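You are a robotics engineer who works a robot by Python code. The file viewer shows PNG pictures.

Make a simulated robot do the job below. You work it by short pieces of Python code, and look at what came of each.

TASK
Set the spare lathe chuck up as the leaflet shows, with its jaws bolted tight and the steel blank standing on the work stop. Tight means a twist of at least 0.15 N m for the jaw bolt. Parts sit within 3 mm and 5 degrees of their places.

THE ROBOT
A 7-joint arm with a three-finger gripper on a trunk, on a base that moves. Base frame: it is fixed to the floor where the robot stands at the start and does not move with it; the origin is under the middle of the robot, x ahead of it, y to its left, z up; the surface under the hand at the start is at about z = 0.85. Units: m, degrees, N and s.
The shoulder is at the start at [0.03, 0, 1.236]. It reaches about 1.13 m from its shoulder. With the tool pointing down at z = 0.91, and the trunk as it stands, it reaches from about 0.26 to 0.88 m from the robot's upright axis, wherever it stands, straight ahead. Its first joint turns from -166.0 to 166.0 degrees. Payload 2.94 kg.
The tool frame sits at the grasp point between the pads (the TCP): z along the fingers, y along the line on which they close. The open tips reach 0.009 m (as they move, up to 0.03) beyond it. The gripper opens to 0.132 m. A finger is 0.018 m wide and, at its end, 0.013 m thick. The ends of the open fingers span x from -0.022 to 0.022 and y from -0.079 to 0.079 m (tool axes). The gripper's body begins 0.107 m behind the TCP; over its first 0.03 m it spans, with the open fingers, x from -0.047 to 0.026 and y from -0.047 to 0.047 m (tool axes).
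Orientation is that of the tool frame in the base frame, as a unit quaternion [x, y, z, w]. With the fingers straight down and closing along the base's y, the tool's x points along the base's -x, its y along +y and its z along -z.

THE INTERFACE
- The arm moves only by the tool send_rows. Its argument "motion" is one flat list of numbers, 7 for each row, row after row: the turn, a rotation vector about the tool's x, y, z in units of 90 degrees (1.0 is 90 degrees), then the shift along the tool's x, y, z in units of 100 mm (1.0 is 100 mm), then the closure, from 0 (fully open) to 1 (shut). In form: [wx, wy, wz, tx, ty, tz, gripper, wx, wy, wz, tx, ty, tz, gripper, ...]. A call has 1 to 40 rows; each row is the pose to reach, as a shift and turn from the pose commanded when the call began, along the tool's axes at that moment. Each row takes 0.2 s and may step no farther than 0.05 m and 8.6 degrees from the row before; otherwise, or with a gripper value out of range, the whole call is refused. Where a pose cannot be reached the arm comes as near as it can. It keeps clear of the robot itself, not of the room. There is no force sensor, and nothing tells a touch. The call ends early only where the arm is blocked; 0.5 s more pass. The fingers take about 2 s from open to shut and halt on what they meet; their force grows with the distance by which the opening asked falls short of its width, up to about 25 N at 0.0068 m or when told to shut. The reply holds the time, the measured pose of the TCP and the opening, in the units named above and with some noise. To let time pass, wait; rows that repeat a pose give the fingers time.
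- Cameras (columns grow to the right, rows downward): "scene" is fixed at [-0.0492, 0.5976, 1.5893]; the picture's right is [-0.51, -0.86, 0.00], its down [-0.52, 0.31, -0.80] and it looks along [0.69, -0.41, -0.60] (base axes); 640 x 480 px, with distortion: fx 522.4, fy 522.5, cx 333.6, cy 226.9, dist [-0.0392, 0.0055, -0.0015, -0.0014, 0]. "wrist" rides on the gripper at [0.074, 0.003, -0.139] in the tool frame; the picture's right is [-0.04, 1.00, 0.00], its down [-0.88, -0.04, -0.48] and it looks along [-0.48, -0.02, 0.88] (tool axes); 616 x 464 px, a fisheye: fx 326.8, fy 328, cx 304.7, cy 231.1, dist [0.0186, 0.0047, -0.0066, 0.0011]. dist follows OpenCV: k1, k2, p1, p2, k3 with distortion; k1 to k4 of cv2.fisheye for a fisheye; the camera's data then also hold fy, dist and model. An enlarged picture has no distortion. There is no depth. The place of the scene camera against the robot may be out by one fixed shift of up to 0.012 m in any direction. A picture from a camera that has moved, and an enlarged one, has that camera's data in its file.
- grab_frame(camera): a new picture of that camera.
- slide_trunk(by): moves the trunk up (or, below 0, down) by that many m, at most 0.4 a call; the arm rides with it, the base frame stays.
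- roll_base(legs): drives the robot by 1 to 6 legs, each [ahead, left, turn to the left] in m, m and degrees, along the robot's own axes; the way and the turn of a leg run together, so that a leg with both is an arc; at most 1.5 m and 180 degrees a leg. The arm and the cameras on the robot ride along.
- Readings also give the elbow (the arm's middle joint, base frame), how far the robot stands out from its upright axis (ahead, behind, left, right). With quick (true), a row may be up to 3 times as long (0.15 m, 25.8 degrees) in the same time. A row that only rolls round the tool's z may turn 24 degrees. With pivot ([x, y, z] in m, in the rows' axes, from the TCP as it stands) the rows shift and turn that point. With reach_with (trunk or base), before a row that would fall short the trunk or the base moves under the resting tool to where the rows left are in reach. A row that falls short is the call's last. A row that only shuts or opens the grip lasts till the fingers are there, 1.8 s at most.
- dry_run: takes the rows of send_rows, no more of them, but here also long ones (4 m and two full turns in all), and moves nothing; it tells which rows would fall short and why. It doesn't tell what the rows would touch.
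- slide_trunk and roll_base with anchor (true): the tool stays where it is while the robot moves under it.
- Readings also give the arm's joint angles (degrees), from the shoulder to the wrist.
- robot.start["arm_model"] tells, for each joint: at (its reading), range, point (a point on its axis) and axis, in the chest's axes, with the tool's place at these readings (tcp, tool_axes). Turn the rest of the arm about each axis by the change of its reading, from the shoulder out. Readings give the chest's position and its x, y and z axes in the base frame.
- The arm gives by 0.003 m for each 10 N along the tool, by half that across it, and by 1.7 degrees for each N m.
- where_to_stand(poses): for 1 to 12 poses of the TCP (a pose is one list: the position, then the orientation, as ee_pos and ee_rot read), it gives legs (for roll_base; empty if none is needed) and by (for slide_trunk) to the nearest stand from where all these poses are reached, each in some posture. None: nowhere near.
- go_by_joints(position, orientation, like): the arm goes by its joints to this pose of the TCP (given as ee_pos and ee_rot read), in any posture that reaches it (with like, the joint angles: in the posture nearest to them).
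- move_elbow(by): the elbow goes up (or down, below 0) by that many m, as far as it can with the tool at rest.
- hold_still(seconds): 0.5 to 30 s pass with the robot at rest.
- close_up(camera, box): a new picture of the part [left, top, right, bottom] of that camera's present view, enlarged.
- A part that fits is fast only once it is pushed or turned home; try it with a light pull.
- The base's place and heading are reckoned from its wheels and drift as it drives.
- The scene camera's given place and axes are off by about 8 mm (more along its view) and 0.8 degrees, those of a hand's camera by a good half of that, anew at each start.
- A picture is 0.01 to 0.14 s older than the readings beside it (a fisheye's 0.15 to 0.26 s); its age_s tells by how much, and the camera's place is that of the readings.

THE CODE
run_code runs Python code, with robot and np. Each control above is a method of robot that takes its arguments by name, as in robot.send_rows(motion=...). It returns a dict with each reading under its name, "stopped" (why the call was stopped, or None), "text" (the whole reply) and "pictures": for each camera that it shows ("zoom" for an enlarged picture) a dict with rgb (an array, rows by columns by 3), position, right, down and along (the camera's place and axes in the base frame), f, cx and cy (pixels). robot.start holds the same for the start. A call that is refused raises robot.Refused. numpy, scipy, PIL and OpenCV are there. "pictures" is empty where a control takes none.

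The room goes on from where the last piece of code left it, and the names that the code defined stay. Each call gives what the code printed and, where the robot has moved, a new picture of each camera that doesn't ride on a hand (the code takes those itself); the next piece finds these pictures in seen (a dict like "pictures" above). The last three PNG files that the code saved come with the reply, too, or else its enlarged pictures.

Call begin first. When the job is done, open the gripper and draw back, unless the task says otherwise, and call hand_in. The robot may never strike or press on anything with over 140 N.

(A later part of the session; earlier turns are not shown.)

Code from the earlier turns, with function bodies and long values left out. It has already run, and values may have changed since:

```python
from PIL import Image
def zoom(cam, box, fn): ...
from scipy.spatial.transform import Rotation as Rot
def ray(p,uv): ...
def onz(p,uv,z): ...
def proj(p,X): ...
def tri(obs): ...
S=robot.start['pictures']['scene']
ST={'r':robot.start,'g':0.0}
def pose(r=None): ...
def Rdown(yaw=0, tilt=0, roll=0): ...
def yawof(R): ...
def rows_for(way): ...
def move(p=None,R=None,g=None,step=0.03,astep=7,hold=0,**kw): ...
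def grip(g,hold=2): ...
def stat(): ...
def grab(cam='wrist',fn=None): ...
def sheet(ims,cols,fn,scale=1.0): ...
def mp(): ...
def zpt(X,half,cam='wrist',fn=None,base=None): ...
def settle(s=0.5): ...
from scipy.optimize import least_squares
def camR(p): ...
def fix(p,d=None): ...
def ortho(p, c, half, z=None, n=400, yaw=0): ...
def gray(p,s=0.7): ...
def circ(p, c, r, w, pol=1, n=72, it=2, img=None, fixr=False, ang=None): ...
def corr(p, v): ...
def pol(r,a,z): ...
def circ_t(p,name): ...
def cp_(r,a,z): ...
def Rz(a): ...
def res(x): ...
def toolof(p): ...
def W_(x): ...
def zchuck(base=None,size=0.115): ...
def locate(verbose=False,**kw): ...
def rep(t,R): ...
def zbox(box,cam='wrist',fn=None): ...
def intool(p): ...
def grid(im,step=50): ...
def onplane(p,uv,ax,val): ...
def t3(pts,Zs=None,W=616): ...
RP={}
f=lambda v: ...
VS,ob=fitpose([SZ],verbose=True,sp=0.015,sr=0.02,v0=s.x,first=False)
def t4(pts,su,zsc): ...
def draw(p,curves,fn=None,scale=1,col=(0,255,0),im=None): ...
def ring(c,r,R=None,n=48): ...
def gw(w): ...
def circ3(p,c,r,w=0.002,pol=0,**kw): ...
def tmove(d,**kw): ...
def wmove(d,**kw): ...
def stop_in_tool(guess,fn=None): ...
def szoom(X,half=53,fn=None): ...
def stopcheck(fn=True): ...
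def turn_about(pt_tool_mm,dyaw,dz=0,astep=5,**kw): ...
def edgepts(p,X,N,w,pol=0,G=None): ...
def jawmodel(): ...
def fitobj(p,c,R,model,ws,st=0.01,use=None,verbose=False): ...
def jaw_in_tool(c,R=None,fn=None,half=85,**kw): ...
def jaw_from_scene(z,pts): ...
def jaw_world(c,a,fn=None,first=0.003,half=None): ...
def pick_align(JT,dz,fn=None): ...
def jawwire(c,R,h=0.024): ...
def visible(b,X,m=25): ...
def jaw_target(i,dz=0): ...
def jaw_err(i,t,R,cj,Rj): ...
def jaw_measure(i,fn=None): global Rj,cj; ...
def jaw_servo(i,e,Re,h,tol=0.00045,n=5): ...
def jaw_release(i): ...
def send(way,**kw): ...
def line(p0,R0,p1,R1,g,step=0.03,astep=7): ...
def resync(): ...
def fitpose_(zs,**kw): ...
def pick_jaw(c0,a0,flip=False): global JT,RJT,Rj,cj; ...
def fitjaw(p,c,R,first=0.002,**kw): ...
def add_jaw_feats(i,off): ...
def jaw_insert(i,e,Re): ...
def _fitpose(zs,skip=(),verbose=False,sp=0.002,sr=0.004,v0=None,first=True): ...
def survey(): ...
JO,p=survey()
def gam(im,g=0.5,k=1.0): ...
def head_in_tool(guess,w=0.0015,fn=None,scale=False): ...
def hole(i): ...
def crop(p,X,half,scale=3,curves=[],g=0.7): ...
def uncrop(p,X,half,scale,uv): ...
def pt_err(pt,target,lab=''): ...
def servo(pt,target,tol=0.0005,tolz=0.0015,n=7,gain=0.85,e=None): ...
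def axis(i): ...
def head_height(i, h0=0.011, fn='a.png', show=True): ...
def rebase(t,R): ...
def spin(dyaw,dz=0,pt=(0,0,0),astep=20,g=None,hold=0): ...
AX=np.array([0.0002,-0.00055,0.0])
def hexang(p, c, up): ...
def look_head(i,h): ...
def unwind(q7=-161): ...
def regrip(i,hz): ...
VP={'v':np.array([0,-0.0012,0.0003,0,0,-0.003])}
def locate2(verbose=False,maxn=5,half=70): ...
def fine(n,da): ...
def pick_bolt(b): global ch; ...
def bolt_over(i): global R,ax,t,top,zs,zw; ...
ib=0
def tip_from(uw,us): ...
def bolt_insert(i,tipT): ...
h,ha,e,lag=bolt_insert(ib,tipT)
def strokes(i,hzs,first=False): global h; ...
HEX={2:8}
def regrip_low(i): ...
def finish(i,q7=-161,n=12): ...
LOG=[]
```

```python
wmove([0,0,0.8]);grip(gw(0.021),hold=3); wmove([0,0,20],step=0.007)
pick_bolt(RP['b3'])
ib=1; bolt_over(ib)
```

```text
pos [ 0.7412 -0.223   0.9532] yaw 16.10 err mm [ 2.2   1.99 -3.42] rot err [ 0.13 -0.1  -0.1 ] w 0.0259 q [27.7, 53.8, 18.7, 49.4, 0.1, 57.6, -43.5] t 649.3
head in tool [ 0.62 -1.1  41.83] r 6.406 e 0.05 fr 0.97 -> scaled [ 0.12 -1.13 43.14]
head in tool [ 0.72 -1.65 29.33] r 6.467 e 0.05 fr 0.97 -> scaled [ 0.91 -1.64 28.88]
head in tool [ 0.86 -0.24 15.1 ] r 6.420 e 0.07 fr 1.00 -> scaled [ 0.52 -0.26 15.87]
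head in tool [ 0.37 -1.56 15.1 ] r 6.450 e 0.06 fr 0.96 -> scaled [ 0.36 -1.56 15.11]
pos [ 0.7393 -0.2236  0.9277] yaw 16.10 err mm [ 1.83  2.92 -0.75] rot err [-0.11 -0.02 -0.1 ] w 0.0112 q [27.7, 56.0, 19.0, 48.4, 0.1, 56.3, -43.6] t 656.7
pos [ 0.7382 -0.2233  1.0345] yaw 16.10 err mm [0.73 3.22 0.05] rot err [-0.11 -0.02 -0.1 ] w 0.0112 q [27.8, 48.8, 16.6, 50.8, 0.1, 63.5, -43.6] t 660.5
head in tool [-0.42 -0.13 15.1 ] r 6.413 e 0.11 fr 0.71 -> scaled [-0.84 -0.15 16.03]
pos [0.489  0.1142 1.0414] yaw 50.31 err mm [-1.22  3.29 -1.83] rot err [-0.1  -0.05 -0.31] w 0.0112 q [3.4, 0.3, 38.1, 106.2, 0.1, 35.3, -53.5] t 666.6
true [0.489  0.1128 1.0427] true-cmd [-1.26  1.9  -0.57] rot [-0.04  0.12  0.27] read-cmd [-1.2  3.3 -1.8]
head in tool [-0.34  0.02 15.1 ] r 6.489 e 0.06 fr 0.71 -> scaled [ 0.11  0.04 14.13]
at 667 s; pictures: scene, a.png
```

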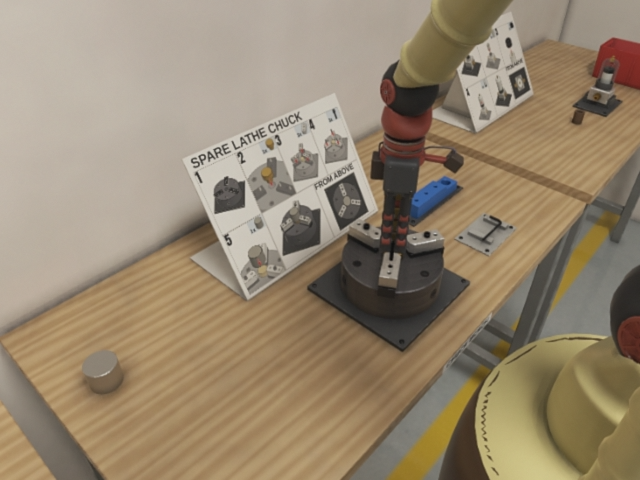

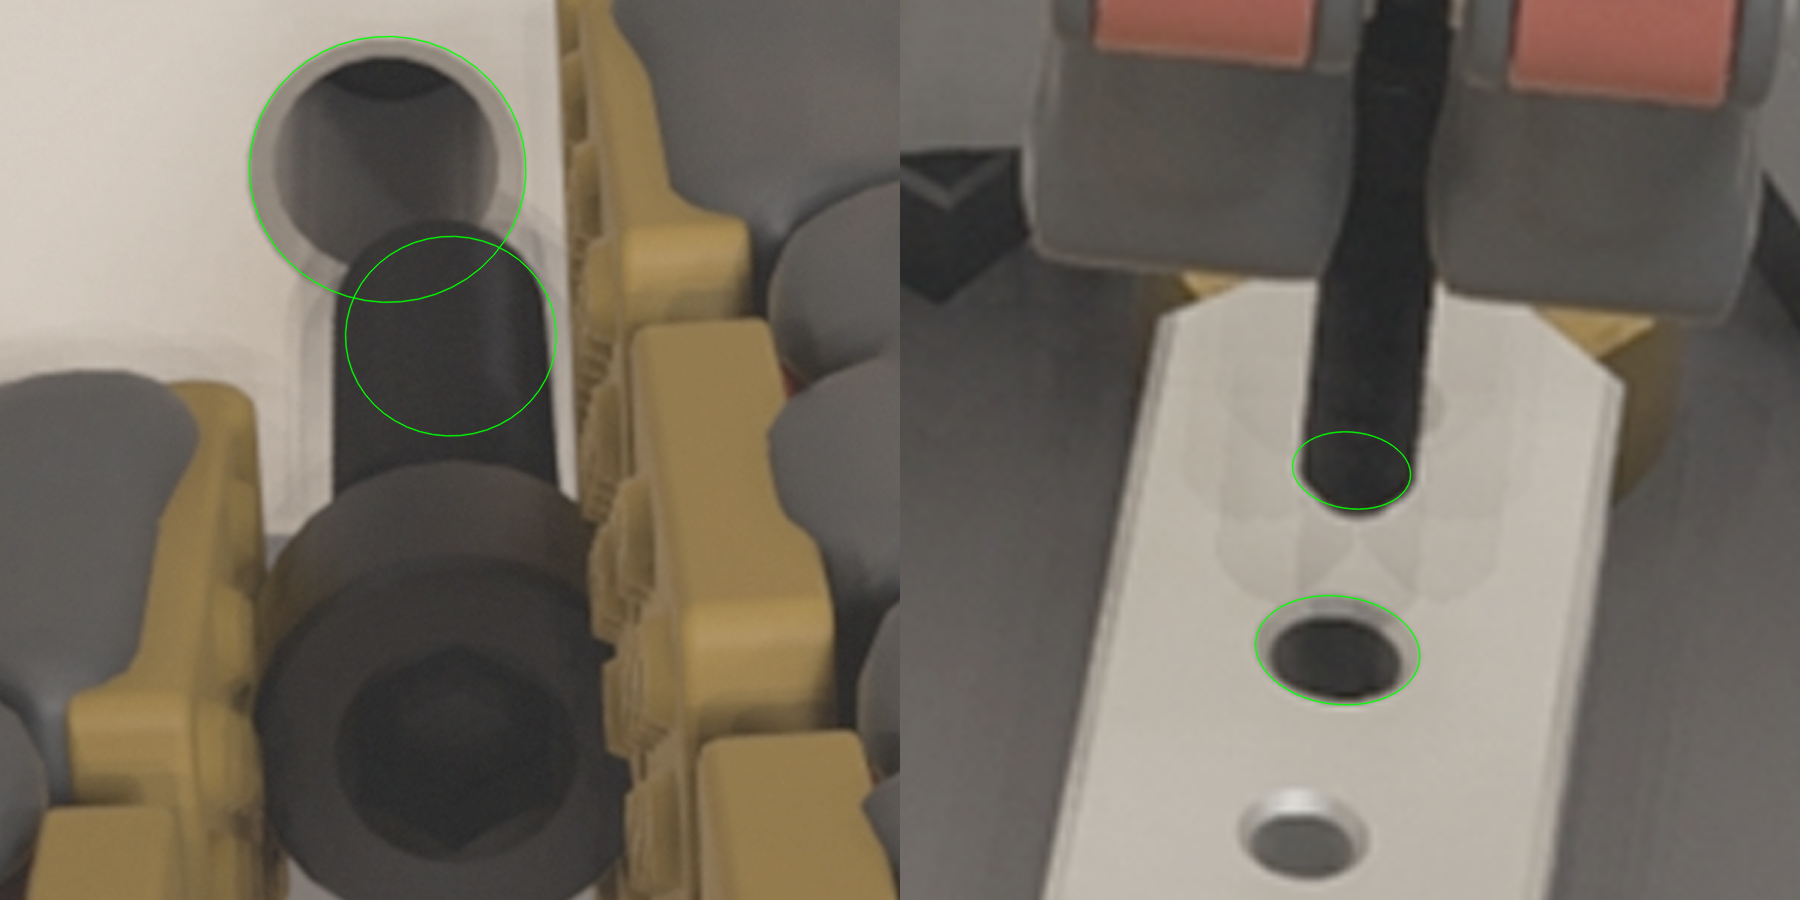

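```python
tipT=tip_from((439,318),(459,472))
LOG=[]
h,ha,e,lag=bolt_insert(ib,tipT); assert 0.0105<h<0.0135
strokes(ib,[0.0286,0.0272],first=True)
sheet(LOG,5,'a.png')
```

```text
tip [array([ 0., -0.]), array([ 0.1, -0.1])] [ 0.2587 -0.3676 52.0106]
 err [-1.67  1.2  12.73] true-cmd [-1.28  1.89 -0.36] n 9 w 0.0112
 err [ 0.92 -0.35 -0.58] true-cmd [-0.35  1.58 -0.94] n 8 w 0.0112
 err [ 0.25 -0.89  0.03] true-cmd [-0.24  0.7  -0.81] n 8 w 0.0112
 err [-0.35  0.08 -0.01] true-cmd [-0.63  0.95 -0.83] n 8 w 0.0112
 err [ 0.75 -0.25 -3.08] true-cmd [0.31 0.66 0.09] n 8 w 0.0112
head err [ 0.89 -0.2  33.78] true-cmd [0.22 0.61 0.16] n 8 w 0.0112
head err [ 0.22  0.22 25.86] true-cmd [ 0.12  0.94 -0.76] n 9 w 0.0112
head err [-0.3  -0.91 20.32] true-cmd [-0.26 -0.06  0.7 ] n 6 w 0.0112
head err [ 0.84  0.43 11.34] true-cmd [ 0.7   0.75 -1.29] n 8 w 0.0112
yaw 50.3 q7 -53.5 lag 0.26 | head h 12.97 hex world 48 in hand 58 (q 1.4) | tool err [ 0.22  0.37 42.55] t-c [-0.   1.3 -1.3] w 0.0208
 err [ 0.99 -0.49  2.33] true-cmd [ 0.63 -0.47 -0.9 ] n 10 w 0.0208
 err [-0.03  0.03  1.43] true-cmd [ 0.3  -0.3  -0.47] n 9 w 0.0208
 err [ 0.66 -0.16 -0.05] true-cmd [ 0.97 -0.47 -0.95] n 8 w 0.0208
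yaw 157.6 q7 -160.3 lag 0.13 | head h 11.36 hex world 45 in hand 7 (q 1.6) | tool err [ 0.37  0.34 28.92] t-c [ 0.7  0.  -0.6] w 0.0113
yaw -163.7 q7 160.4 lag -0.24 | head h 10.84 hex world 30 in hand 14 (q 1.3) | tool err [ 0.35  0.16 27.75] t-c [ 1.  -0.3 -0.6] w 0.0114
 err [-0.93 -0.11 -0.01] true-cmd [-0.62 -0.42 -1.11] n 9 w 0.0204
 err [0.08 0.17 2.65] true-cmd [-0.26 -0.21  0.54] n 8 w 0.0204
 err [ 0.82 -0.3   0.37] true-cmd [ 0.53 -0.56  0.11] n 9 w 0.0204
 err [ 0.58  0.04 -0.1 ] true-cmd [ 0.87 -0.43 -0.09] n 8 w 0.0204
yaw 157.7 q7 -161.2 lag 0.16 | head h 10.59 hex world 31 in hand 53 (q 1.4) | tool err [ 0.25  0.2  27.39] t-c [ 0.5 -0.3  0.2] w 0.0116
yaw -163.8 q7 160.8 lag -0.30 | head h 9.70 hex world 15 in hand 59 (q 1.3) | tool err [ 0.23  0.35 25.97] t-c [ 0.9 -0.3 -0. ] w 0.0113
at 712 s; pictures: scene, a.png
```

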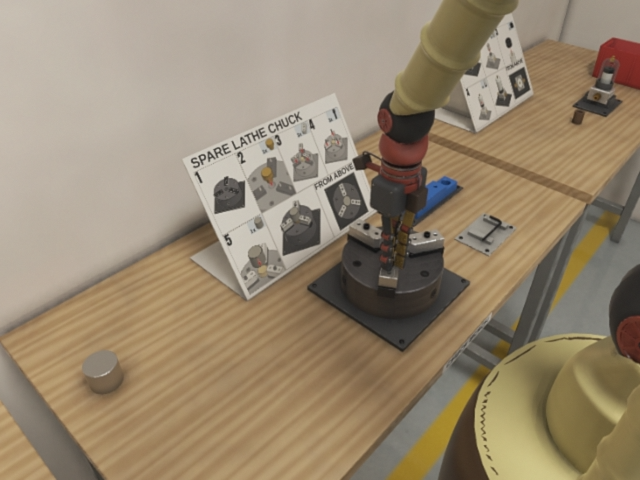

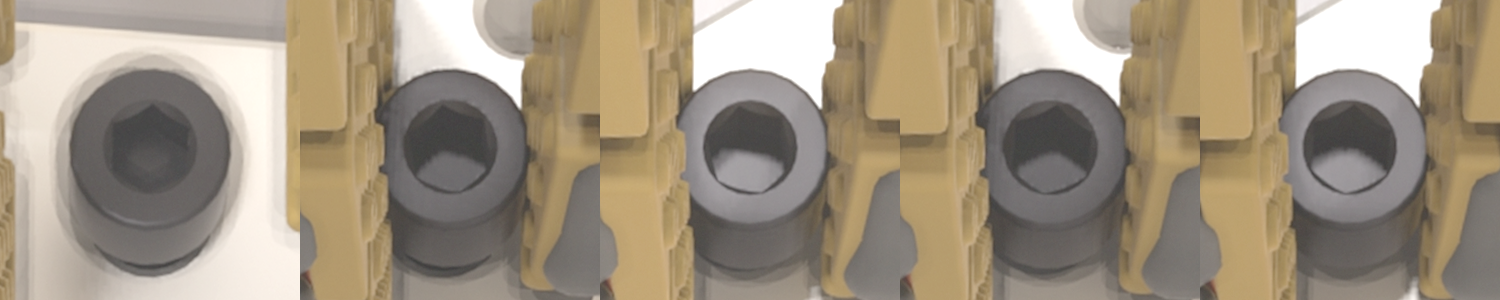

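```python
LOG=[]
strokes(ib,[0.0264,0.0259])
HEX[ib]=finish(ib); print(HEX); sheet(LOG,6,'a.png')
```

```text
err [ 0.34  0.08 -1.68] true-cmd [ 0.63 -0.39 -1.27] n 9 w 0.0213
 err [-0.64  0.43  2.74] true-cmd [-0.11  0.01  0.47] n 9 w 0.0213
 err [-0.04  0.35  0.3 ] true-cmd [ 0.04  0.23 -0.05] n 9 w 0.0213
yaw 158.0 q7 -161.3 lag -0.02 | head h 9.47 hex world 11 in hand 33 (q 1.5) | tool err [ 0.75  0.19 27.09] t-c [0.8 0.1 0.3] w 0.0113
yaw -163.2 q7 159.9 lag -0.17 | head h 8.62 hex world 49 in hand 32 (q 1.4) | tool err [ 0.45  0.41 25.74] t-c [ 0.9  0.1 -0.4] w 0.0113
 err [ 0.33 -1.08 -0.83] true-cmd [ 0.41 -1.2  -1.08] n 10 w 0.0212
 err [ 0.57 -0.34  1.33] true-cmd [ 0.89 -1.22 -0.75] n 10 w 0.0212
 err [-0.44  0.62  0.93] true-cmd [ 0.27 -0.49 -0.22] n 7 w 0.0212
 err [0.15 0.1  0.2 ] true-cmd [ 0.56 -0.58 -0.3 ] n 9 w 0.0212
yaw 158.7 q7 -161.3 lag 0.32 | head h 8.41 hex world 52 in hand 13 (q 1.4) | tool err [-0.26  0.34 25.57] t-c [ 0.2 -0.3 -0.8] w 0.0118
yaw -162.5 q7 159.4 lag 0.09 | head h 7.41 hex world 36 in hand 19 (q 1.4) | tool err [ 0.2   0.36 24.72] t-c [ 1.  -0.5 -1.1] w 0.0112
 err [-0.3  -0.19  0.28] true-cmd [ 0.11 -0.87 -0.02] n 9 w 0.0205
 err [0.06 0.21 1.2 ] true-cmd [ 0.26 -0.6  -0.21] n 7 w 0.0183
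 err [-0.22  0.67  0.82] true-cmd [0.02 0.03 0.37] n 8 w 0.0183
 err [-0.25  0.08  0.78] true-cmd [-0.18 -0.02  0.99] n 9 w 0.0183
 err [-0.19  0.19  0.77] true-cmd [-0.32  0.15  1.6 ] n 8 w 0.0183
 err [-0.13  0.27  0.68] true-cmd [-0.42  0.38  2.13] n 8 w 0.0183
yaw 158.3 q7 -161.1 lag 0.30 | head h 7.34 hex world 38 in hand 60 (q 1.6) | tool err [ 0.79  0.13 24.95] t-c [0.5 0.2 1.3] w 0.0112
yaw 133.2 q7 -136.5 lag 0.16 | head h 7.31 hex world 12 in hand 59 (q 1.6) | tool err [ 1.01  0.02 24.91] t-c [0.6 0.3 1.3] w 0.0112
yaw 108.1 q7 -111.5 lag 0.13 | head h 7.31 hex world 44 in hand 56 (q 1.1) | tool err [ 0.5  -0.26 24.69] t-c [0.  0.3 1.1] w 0.0112
yaw 83.0 q7 -86.2 lag -0.05 | head h 7.45 hex world 23 in hand 0 (q 1.4) | tool err [ 0.56 -0.43 24.79] t-c [0.1 0.4 1.2] w 0.0112
yaw 57.9 q7 -61.1 lag -0.10 | head h 7.88 hex world 0 in hand 2 (q 1.3) | tool err [ 0.87 -0.37 24.44] t-c [0.6 0.6 0.8] w 0.0112
yaw 33.2 q7 -36.5 lag 0.24 | head h 8.28 hex world 34 in hand 1 (q 1.3) | tool err [ 0.66 -0.54 24.53] t-c [0.6 0.6 0.9] w 0.0112
yaw 8.0 q7 -11.1 lag 0.02 | head h 7.90 hex world 9 in hand 1 (q 1.5) | tool err [ 0.13 -0.37 24.65] t-c [0.4 0.7 1. ] w 0.0112
yaw -16.9 q7 13.7 lag 0.05 | head h 7.20 hex world 46 in hand 3 (q 1.4) | tool err [-0.53 -0.18 24.93] t-c [-0.1  0.8  1.3] w 0.0112
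yaw -41.7 q7 38.5 lag 0.33 | head h 7.20 hex world 26 in hand 8 (q 1.3) | tool err [-0.56  0.05 24.72] t-c [0.1 0.9 1.2] w 0.0112
yaw -66.7 q7 63.7 lag 0.25 | head h 8.04 hex world 8 in hand 15 (q 1.4) | tool err [-0.11  0.16 24.78] t-c [0.6 0.7 1.2] w 0.0116
yaw -91.9 q7 88.6 lag 0.08 | head h 7.30 hex world 8 in hand 40 (q 1.3) | tool err [-0.45  0.38 24.92] t-c [0.2 0.7 1.4] w 0.0112
yaw -116.9 q7 113.9 lag 0.08 | head h 6.64 hex world 6 in hand 3 (q 1.3) | tool err [ 0.26  0.43 24.19] t-c [0.8 0.5 0.7] w 0.0112
{2: 8, 0: 11.0, 1: 6.0}
at 781 s; pictures: scene, a.png
```

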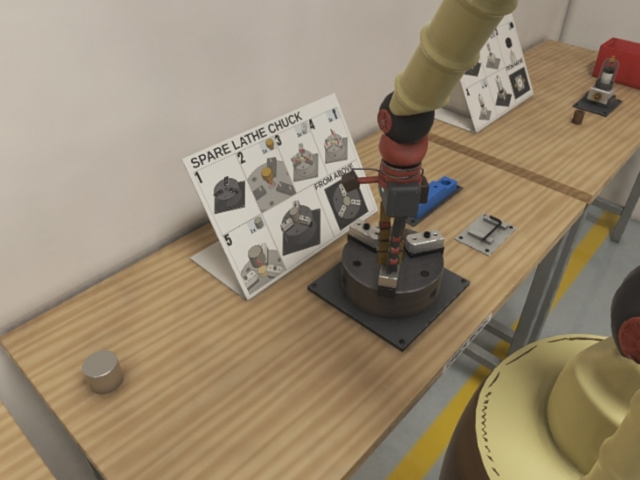

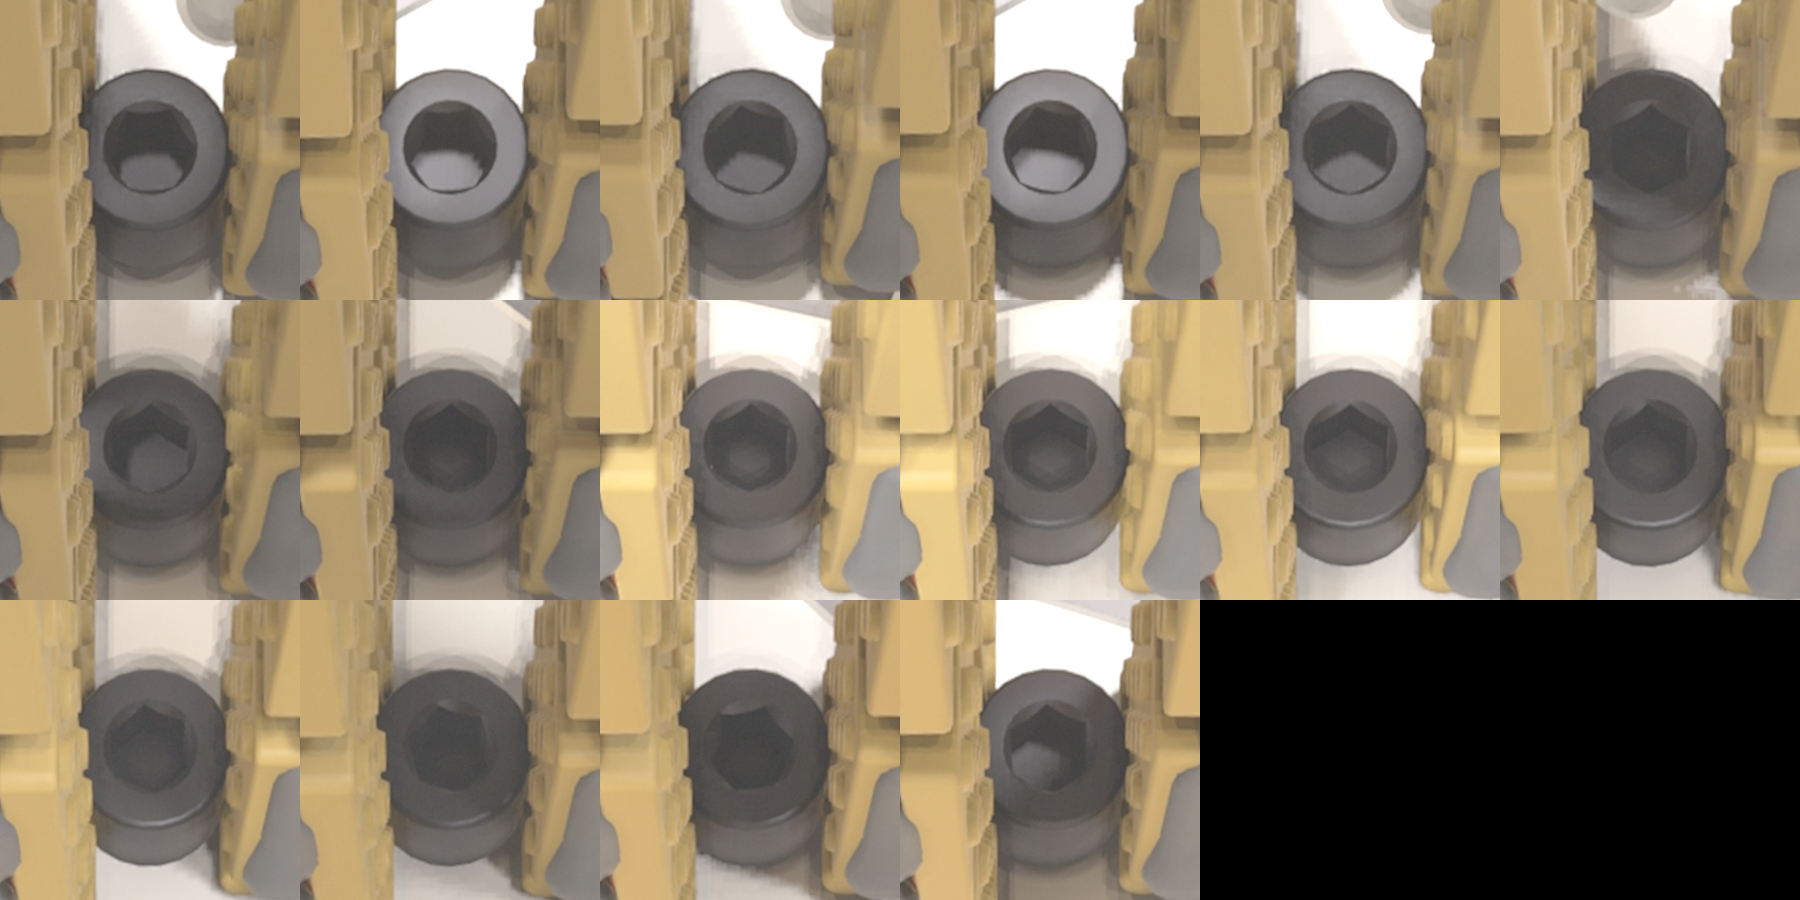

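```python
wmove([0,0,1.5]);grip(gw(0.021),hold=3); wmove([0,0,25],step=0.007)
move([0.545,0.064,1.045],Rdown(16),g=0.0);settle()
def survey():
    t,R,p,v=locate2(True); out={}
    X,N,P,K=jawmodel()
    for i in range(3):
        ct,Rt=jaw_target(i); z=corr(fix(zpt(ct,70,base=p)),v); m=K!=1
        c,Rw,q=fitobj(z,JO[i][0],JO[i][1],(X[m],N[m],P[m]*0,K[m]),[(0.0006,range(6)),(0.0005,range(6)),(0.0003,range(6))],st=0.001)
        d=Rt.inv().apply(c-ct)*1000; print(i,d.round(2),np.degrees((Rt.inv()*Rw).as_rotvec()).round(2),round(q,2),'was',JO[i][2].round(2)); out[i]=(c,Rw,d)
    return out,p
JO2,p=survey()
Image.fromarray(zchuck()['rgb']).save('c.png')
KC=onz(corr(S,VS),(489,231),0.87);print(KC)
KV=[]
for off,yaw in [([0,0,0.10],16),([0,0,0.09],-74),([0,0,0.09],106)]:
    move([KC[0],KC[1],1.04] if not KV else ST['cp'],step=0.04); move(KC+off,Rdown(yaw));settle();stat()
    b=corr(fix(grab()),VP['v']); KV.append(corr(fix(zpt(KC,105,base=b)),VP['v']))
sheet([z['rgb'] for z in KV],3,'a.png')
move(KC+[0,0,0.17],Rdown(16)); zk=szoom(KC,45,'b.png')
```

```text
['s0', 'ji2', 'ji1', 's1', 'ji0', 'jo0', 'sp3', 's2', 'sp1', 'sp0', 'jo1', 'sp2'] rms 4.94 [-0.4081 -2.0814  0.1114] [ 0.117  -0.0175 -0.0229]
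0 [ 0.17  0.03 -0.06] [-0.12  0.02  0.04] 0.93 was [ 0.41 -0.04 -0.27]
1 [-0.09  0.17  0.06] [ 0.05 -0.06  0.02] 1.0 was [-0.36  0.43 -0.01]
2 [ 0.24  0.09 -0.47] [-0.04 -0.    0.01] 0.96 was [-0.21  0.45 -0.22]
[ 0.5564 -0.2377  0.87  ]
pos [ 0.5601 -0.2361  0.9676] yaw 15.98 err mm [ 3.7   1.64 -2.4 ] rot err [0.11 0.02 0.02] w 0.1321 q [36.1, 29.8, 30.8, 77.4, -0.2, 41.7, -51.6] t 793.4
pos [ 0.5571 -0.2361  0.9592] yaw -73.74 err mm [ 0.7   1.64 -0.8 ] rot err [-0.25  0.05 -0.26] w 0.1321 q [36.3, 30.1, 31.4, 77.5, 0.4, 40.4, 37.5] t 797.9
pos [ 0.5576 -0.2341  0.9596] yaw 106.26 err mm [ 1.2   3.64 -0.4 ] rot err [ 0.09 -0.07 -0.26] w 0.1321 q [36.2, 30.2, 31.4, 77.2, 0.4, 41.1, -142.4] t 804.2
at 807 s; pictures: scene, c.png, a.png, b.png
```

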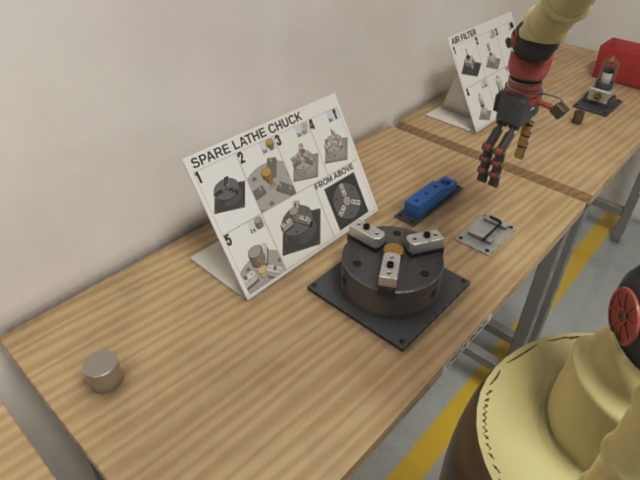

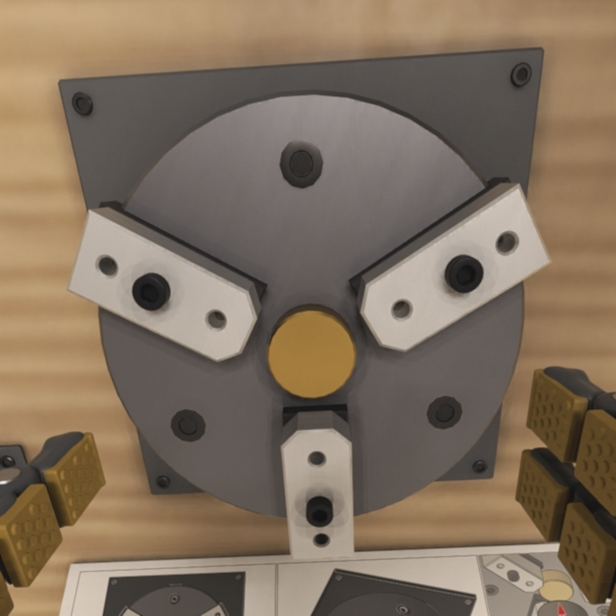

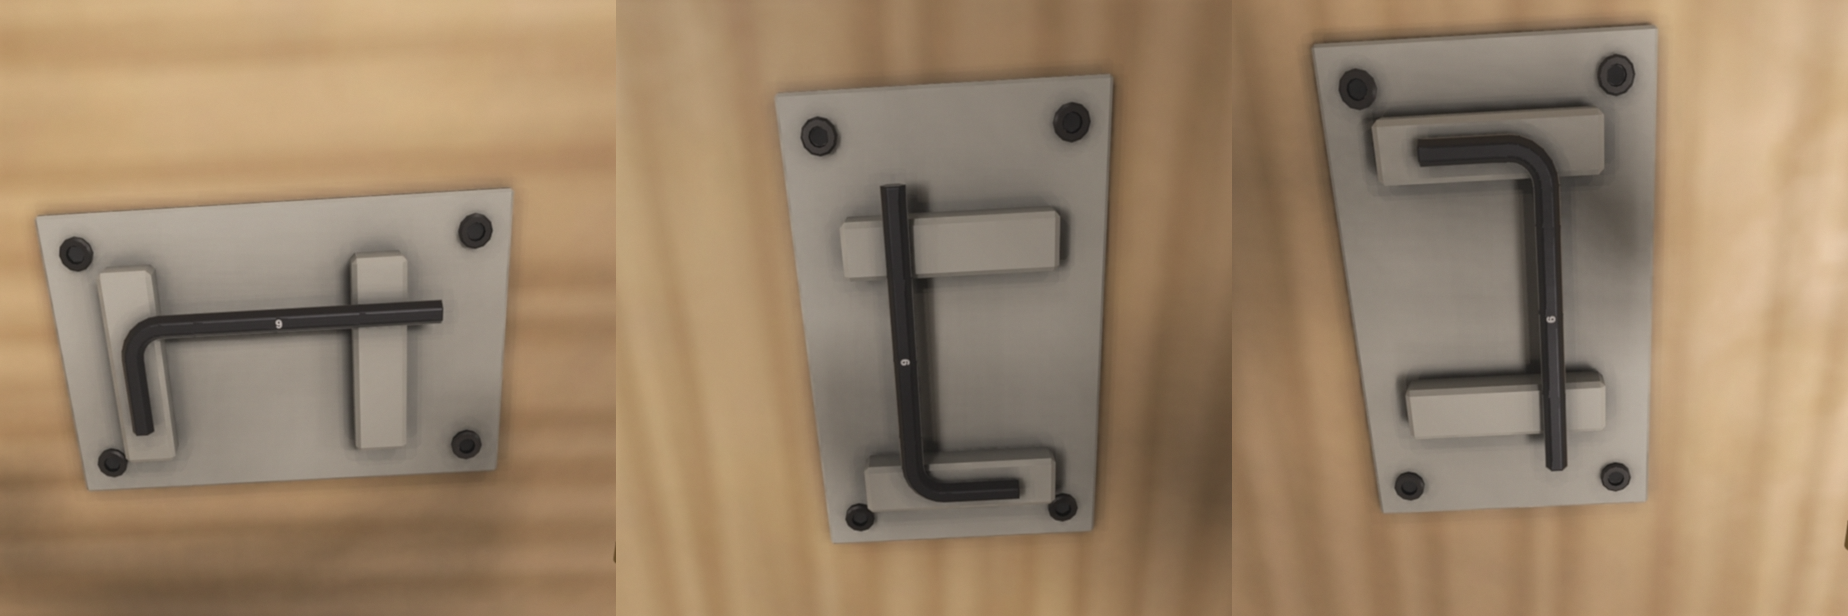

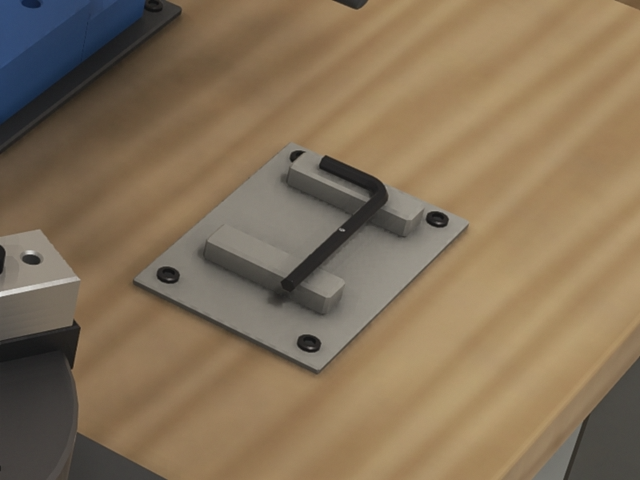

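```python
for i in range(3): add_jaw_feats(i,(0,0))
JO={i:(jaw_target(i)[0],jaw_target(i)[1],np.zeros(3)) for i in range(3)}
KP={}
for n,pts,su in [('six',[(279,324),(905,362),(1551,320)],(342.5,230)),('sA',[(476,231),(819,136),(1615,477)],(309,342)),('sB',[(466,444),(1071,121),(1409,486)],(168,274)),('sC',[(76,254),(860,517),(1615,74)],(437,218)),('sD',[(112,463),(1062,507),(1357,89)],None),
   ('plate',[(512,189),(776,95),(1646,500)],(319,371)),('plate2',[(496,470),(1112,75),(1384,513)],(134,281))]:
    X,e=tri([(KV[i],np.array(u)-[616*i,0]) for i,u in enumerate(pts) if u]+([(zk,np.array(su))] if su else []));KP[n]=X;print(n,X,e)
k6=KP['six']
sheet([grid(gam(ortho(z,k6,0.06,n=600,yaw=16),0.7),50) for z in KV],3,'a.png')
sheet([grid(gam(ortho(z,k6-[0,0,0.006],0.06,n=600,yaw=16),0.7),50) for z in KV],3,'b.png')
```

```text
six [ 0.553  -0.2456  0.8751] [array([ 2.8, -1.6]), array([2.8, 0.9]), array([ 6.1, -3.4]), array([-2.7, -1.6])]
sA [ 0.5179 -0.1943  0.8586] [array([ 2.4, -0.6]), array([3.4, 1.1]), array([ 5.3, -2.1]), array([-2.2, -1.1])]
sB [ 0.5833 -0.1756  0.8585] [array([ 2.6, -0.4]), array([4. , 2.5]), array([ 5.6, -2.1]), array([-1.8, -1.2])]
sC [ 0.5508 -0.3083  0.8578] [array([ 2.7, -0.6]), array([2.8, 1.3]), array([ 6.5, -3.1]), array([-1.9, -0.5])]
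sD [ 0.6164 -0.2892  0.8584] [array([3.3, 0. ]), array([4. , 1.8]), array([ 5.3, -2.6])]
plate [ 0.5047 -0.1872  0.8556] [array([ 2.5, -1. ]), array([2.9, 0.3]), array([ 5.1, -2.7]), array([-2.7, -1.5])]
plate2 [ 0.5904 -0.1623  0.8561] [array([ 2. , -2.4]), array([2.6, 0.8]), array([ 4.2, -2.6]), array([-2.7, -2.7])]
at 807 s; pictures: a.png, b.png
```

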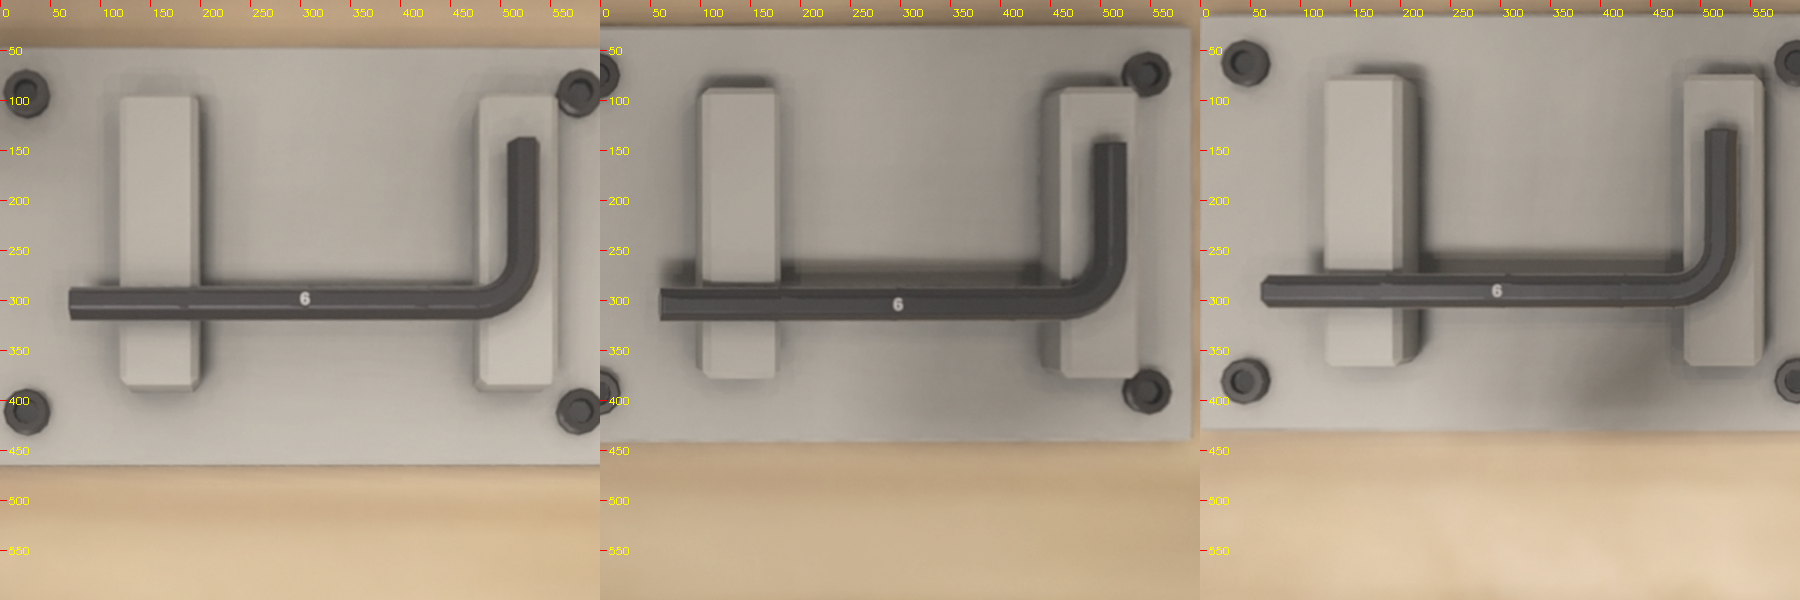

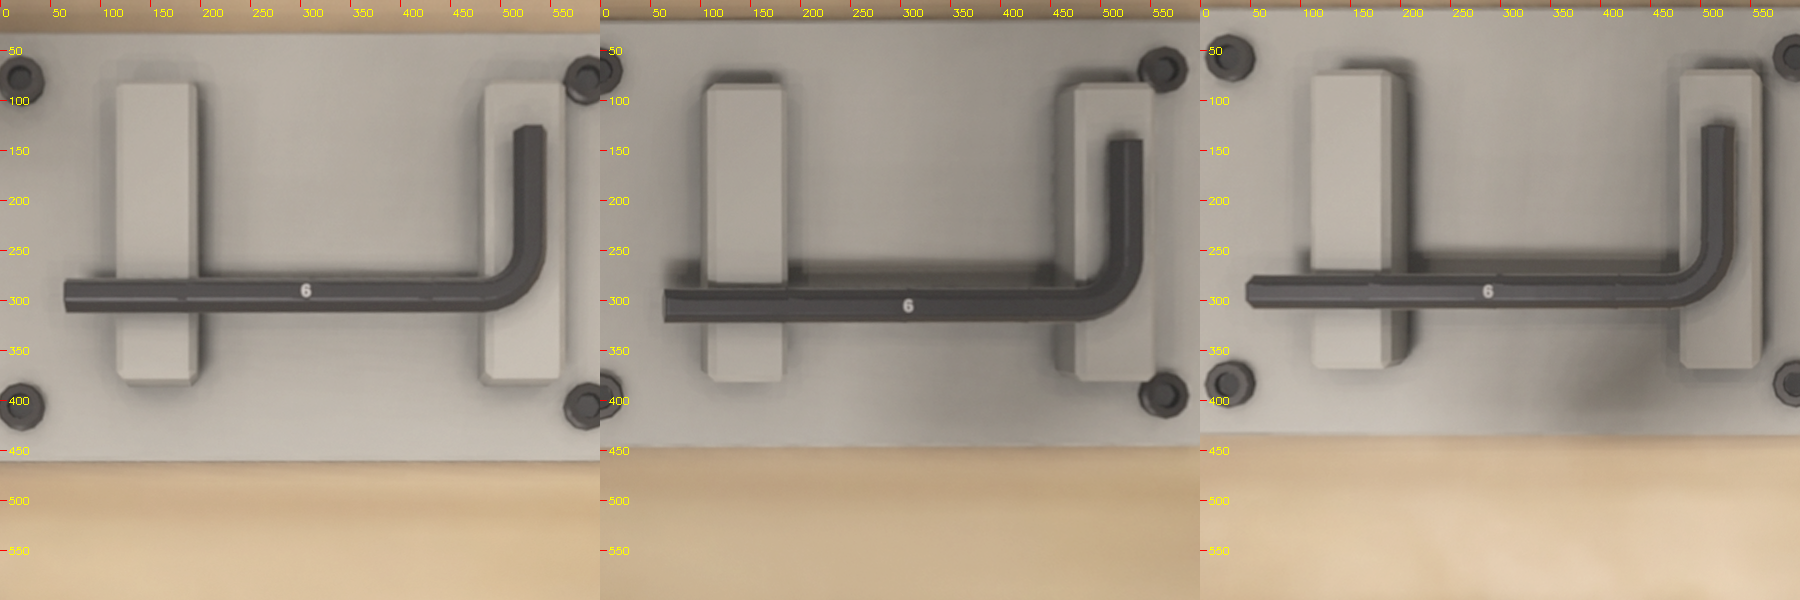

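```python
KS=np.array([KP[n] for n in('sA','sB','sC','sD')]); KS[:,2]=0.8585
def screws(p,pts,r=0.0052,w=0.003):
    out=[]
    for j,X in enumerate(pts):
        u=proj(p,X)
        if not (20<u[0]<p['rgb'].shape[1]-20 and 20<u[1]<p['rgb'].shape[0]-20): continue
        c,rr,e,fr=circ(p,X,r,w,pol=1,it=4)
        if fr>0.65 and abs(rr-r)<0.0007: out.append((j,proj(p,c),rr))
    return out
ob=[screws(z,KS) for z in KV]; print([[(j,round(r*1000,2)) for j,u,r in o] for o in ob])
def ksq(x): return np.array([[x[0],x[1],0.8585]+Rz(x[2]).apply([a*x[3],b*x[4],0]) for a,b in[(-1,1),(1,1),(-1,-1),(1,-1)]])
def res(x):
    Q=ksq(x); v=x[5:].reshape(3,6)
    return np.r_[np.concatenate([proj(corr(KV[k],v[k]),Q[j])-u for k in range(3) for j,u,r in ob[k]])/0.3,(v[:,:3]/0.001).ravel(),(v[:,3:]/0.002).ravel()]
s=least_squares(res,np.r_[KS.mean(0)[:2],16,0.034,0.0593,np.zeros(18)],x_scale=np.r_[1e-3,1e-3,0.1,1e-3,1e-3,np.ones(18)*1e-3]);print(s.x[:5],s.fun[:-18].std()*0.3)
KS=ksq(s.x); KV2=[corr(z,v) for z,v in zip(KV,s.x[5:].reshape(3,6))]
k6,e=tri([(KV2[i],np.array(u)-[616*i,0]) for i,u in enumerate([(279,324),(905,362),(1551,320)])]);print(k6,e)
def keywire(c,R,L=0.090,Sh=0.032,rc=0.0032):
    # R: columns = toward the long tip, along the short arm, across
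    hx=[(rc*np.cos(a),rc*np.sin(a)) for a in np.radians(np.arange(0,361,60))]
    cv=[np.array([[L,a,b] for a,b in hx]),np.array([[a,Sh,b] for a,b in hx])]
    for a,b in hx[:6]: cv+= [np.array([[L,a,b],[0.009,a,b]]),np.array([[a,Sh,b],[a,0.009,b]])]
    return [c+R.apply(x) for x in cv]
nn=Rz(s.x[2]).apply([1,0,0]);tt=Rz(s.x[2]).apply([0,1,0])
RK0=Rot.from_matrix(np.c_[tt,nn,np.cross(tt,nn)]); K0=k6-0.0435*tt-[0,0,0.0028]
sheet([crop(z,K0+tt*0.04+nn*0.01,175,2,keywire(K0,RK0)) for z in KV2],3,'a.png')
def Ruse(psi):
    h_=Rz(psi).apply([1,0,0]);Zv=np.array([0,0,1.]); z=0.8660254*h_-0.5*Zv; y=0.5*h_+0.8660254*Zv; return Rot.from_matrix(np.c_[np.cross(y,z),y,z])
zt=0.5*nn-np.array([0,0,0.8660254]); Rpick=Rot.from_matrix(np.c_[-tt,np.cross(zt,-tt),zt])
KT=np.array([0.0365,-0.0008,0.016]); TIP=KT+0.032*np.array([0,-0.8660254,0.5])
def dry(way):
    r=robot.dry_run(motion=rows_for(way)); print(r['text'])
Ppick=K0-Rpick.apply(KT); print(Ppick)
dry([(Ppick+[0,0,0.1],Rdown(106),0.9),(Ppick+[0,0,0.05],Rpick,0.9),(Ppick,Rpick,0.9)])
for i in range(3):
    dry([(axis(i)+[0,-0.05,0.12],Rdown(8),0.9)]+[(axis(i)+[0,0,dz]-Ruse(ps).apply(TIP),Ruse(ps),0.9) for ps,dz in[(98,0.05),(98,0.004),(75,0.004),(50,0.004),(50,0.04)]])
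```

```text
[[(0, np.float64(5.01)), (1, np.float64(5.15)), (2, np.float64(5.03)), (3, np.float64(5.13))], [(0, np.float64(4.93)), (1, np.float64(4.93)), (2, np.float64(5.04)), (3, np.float64(5.01))], [(0, np.float64(5.21)), (1, np.float64(5.18)), (2, np.float64(4.91)), (3, np.float64(4.95))]]
[ 0.5673 -0.2417 16.0778  0.0341  0.0591] 0.09354169575101022
[ 0.5533 -0.2453  0.876 ] [array([-0. , -0.1]), array([-0.2,  0.1]), array([-0.4,  0.1])]
[ 0.5469 -0.2545  0.8866]
would fall short: row 2, 3 (row 2: joint 3, 7 at its end (1 is at the shoulder); short by 0.009 m and 6.0 degrees; another posture of the arm reaches the last pose; with reach_with the robot looks for a place from which the rows are in reach)
every row is in reach
every row is in reach
every row is in reach
at 807 s; pictures: scene
```

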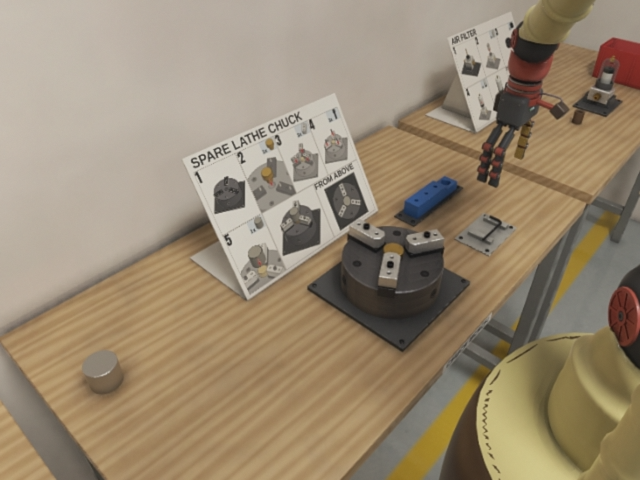

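```python
move([0.50,-0.05,1.08],Rdown(16),step=0.04);settle()
e0=ST['cp']-mp(); cR0=ST['cR']; h0=ST['r']['robot x, y, heading']; b0=np.array(h0[:2])
r=robot.roll_base(legs=[[0.012,-0.16,0.0]]); ST['r']=r; print(r['text'])
h1=r['robot x, y, heading']; BASE=np.array(h1[:2])
ST['cp']=mp(); ST['cR']=Rdown(yawof(pose()[1]))
move([0.545,0.064,1.06],Rdown(16),step=0.04);settle();stat()
VP['v']=np.zeros(6)
for k in range(1):
    t,R,p,v=locate2(True);rep(t,R)
VP['v']=v.copy()
sheet([crop(z,K0+tt*0.04+nn*0.01,175,2,keywire(K0,RK0)) for z in KV2],3,'k.png')
dry([(Ppick+[0,0,0.1],Rdown(106),0.9),(Ppick+[0,0,0.05],Rpick,0.9),(Ppick,Rpick,0.9)])
for i in range(3):
    dry([(axis(i)+[0,-0.05,0.12],Rdown(8),0.9)]+[(axis(i)+[0,0,dz]-Ruse(ps).apply(TIP),Ruse(ps),0.9) for ps,dz in[(98,0.05),(98,0.004),(75,0.004),(50,0.004),(50,0.04)]])
```

```text
clock: 811.7
ee_pos: [0.5152, -0.2055, 1.0799]
ee_rot: [-0.142, 0.99, 0.001, 0.0]
grip_width: 0.1321
joint angles: [22.2, 3.8, 33.5, 100.2, 0.0, 42.2, -38.0]
elbow: [0.2242, -0.0875, 1.6283]
trunk travel left (down, up): [-0.315, 0.225]
robot x, y, heading: [0.0247, -0.0242, 0.5]
stands out: [0.555, 0.282, 0.281, 0.274]
chest position: [0.0286, -0.0222, 1.2507]
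chest axes: [[1.0, 0.0065, -0.0039], [-0.0065, 1.0, 0.0011], [0.0039, -0.0011, 1.0]]
pos [0.5467 0.067  1.0578] yaw 15.63 err mm [ 1.7  3.  -2.2] rot err [0.1  0.13 0.37] w 0.1321 q [-9.6, 5.6, 34.6, 99.6, -0.3, 40.0, -5.5] t 814.7
['s1'] rms 0.01 [ 0.0665 -1.3437  0.1878] [-0.0733 -0.0091 -0.03  ]
['s0'] rms 0.01 [ 1.25  -0.406 -0.024] [-0.0244 -0.0676  0.0026]
no features
no features
['s0', 'ji2', 'ji1', 's1', 'ji0', 'jo0', 'sp3', 's2', 'sp1', 'ji1', 'sp0', 'ji1', 'jo1', 'ji2', 'sp2'] rms 1.71 [-1.2071 -4.8825  0.0967] [-0.0121  0.0051 -0.355 ]
true [0.5458 0.0618 1.0591] true-cmd [ 0.84 -2.24 -0.94] rot [-0.26  0.13 -0.67] read-cmd [ 1.7  3.  -2.2]
would fall short: row 2, 3 (row 2: joint 3, 7 at its end (1 is at the shoulder); short by 0.008 m and 5.0 degrees; another posture of the arm reaches the last pose; with reach_with the robot looks for a place from which the rows are in reach)
every row is in reach
every row is in reach
every row is in reach
at 815 s; pictures: scene
```

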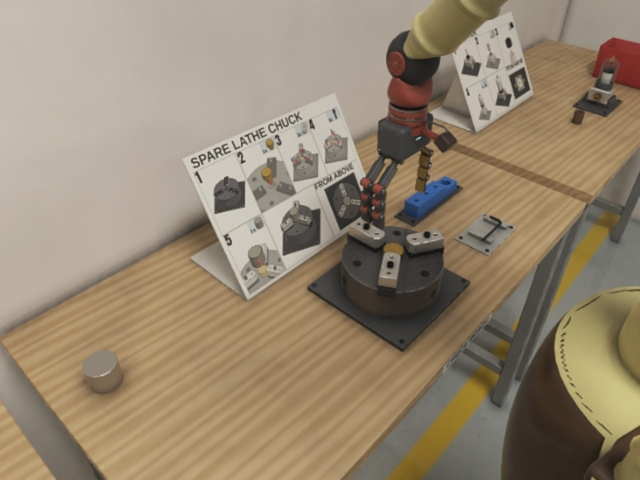

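View /workdir/runs/start0/k.png

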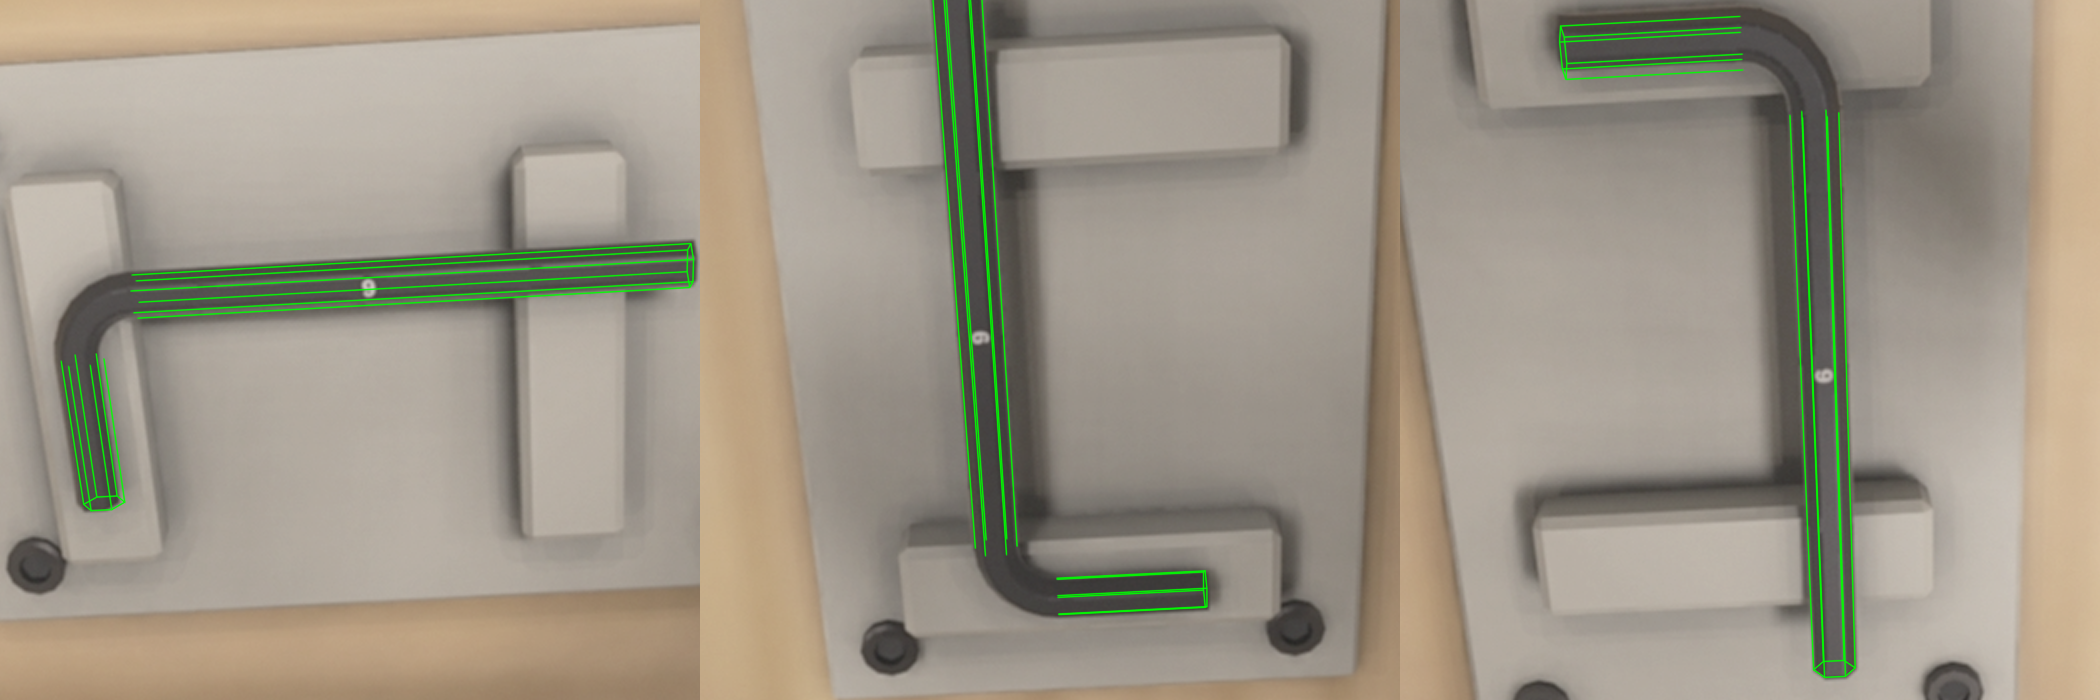

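```python
Rerr=Rot.from_rotvec(np.radians([-0.2,0.1,-0.6])); ST['cR']=Rerr*ST['cR']; ST['cp']=ST['cp']+[0.0005,-0.002,-0.0007]
move([0.53,-0.2,1.22],Rdown(60),step=0.04);settle();stat()
p0=mp();r=robot.slide_trunk(by=-0.16); ST['r']=r; print(r['text']); ST['cp']=ST['cp']+(mp()-p0)*[0,0,1]
dry([(Ppick+[0,0,0.1],Rdown(106),0.9),(Ppick+[0,0,0.05],Rpick,0.9),(Ppick,Rpick,0.9)])
for i in range(3):
    dry([(axis(i)+[0,-0.05,0.12],Rdown(8),0.9)]+[(axis(i)+[0,0,dz]-Ruse(ps).apply(TIP),Ruse(ps),0.9) for ps,dz in[(98,0.05),(98,0.004),(75,0.004),(50,0.004),(50,0.04)]])
```

```text
pos [ 0.5313 -0.2003  1.2169] yaw 60.51 err mm [ 1.3 -0.3 -3.1] rot err [ 0.06 -0.1  -0.51] w 0.1321 q [21.2, -0.5, 25.1, 95.9, 0.2, 59.2, -81.4] t 817.5
clock: 820.1
ee_pos: [0.5331, -0.2002, 1.0575]
ee_rot: [-0.504, 0.864, 0.0, 0.001]
grip_width: 0.1321
joint angles: [21.2, -0.7, 25.5, 95.6, 0.2, 59.3, -81.4]
elbow: [0.1729, -0.0647, 1.5024]
trunk travel left (down, up): [-0.155, 0.385]
robot x, y, heading: [0.0247, -0.0239, 0.5]
stands out: [0.586, 0.282, 0.283, 0.27]
chest position: [0.0269, -0.0202, 1.0918]
chest axes: [[1.0, 0.0067, -0.0034], [-0.0067, 1.0, 0.0002], [0.0034, -0.0002, 1.0]]
every row is in reach
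every row is in reach
every row is in reach
every row is in reach
at 820 s; pictures: scene
```

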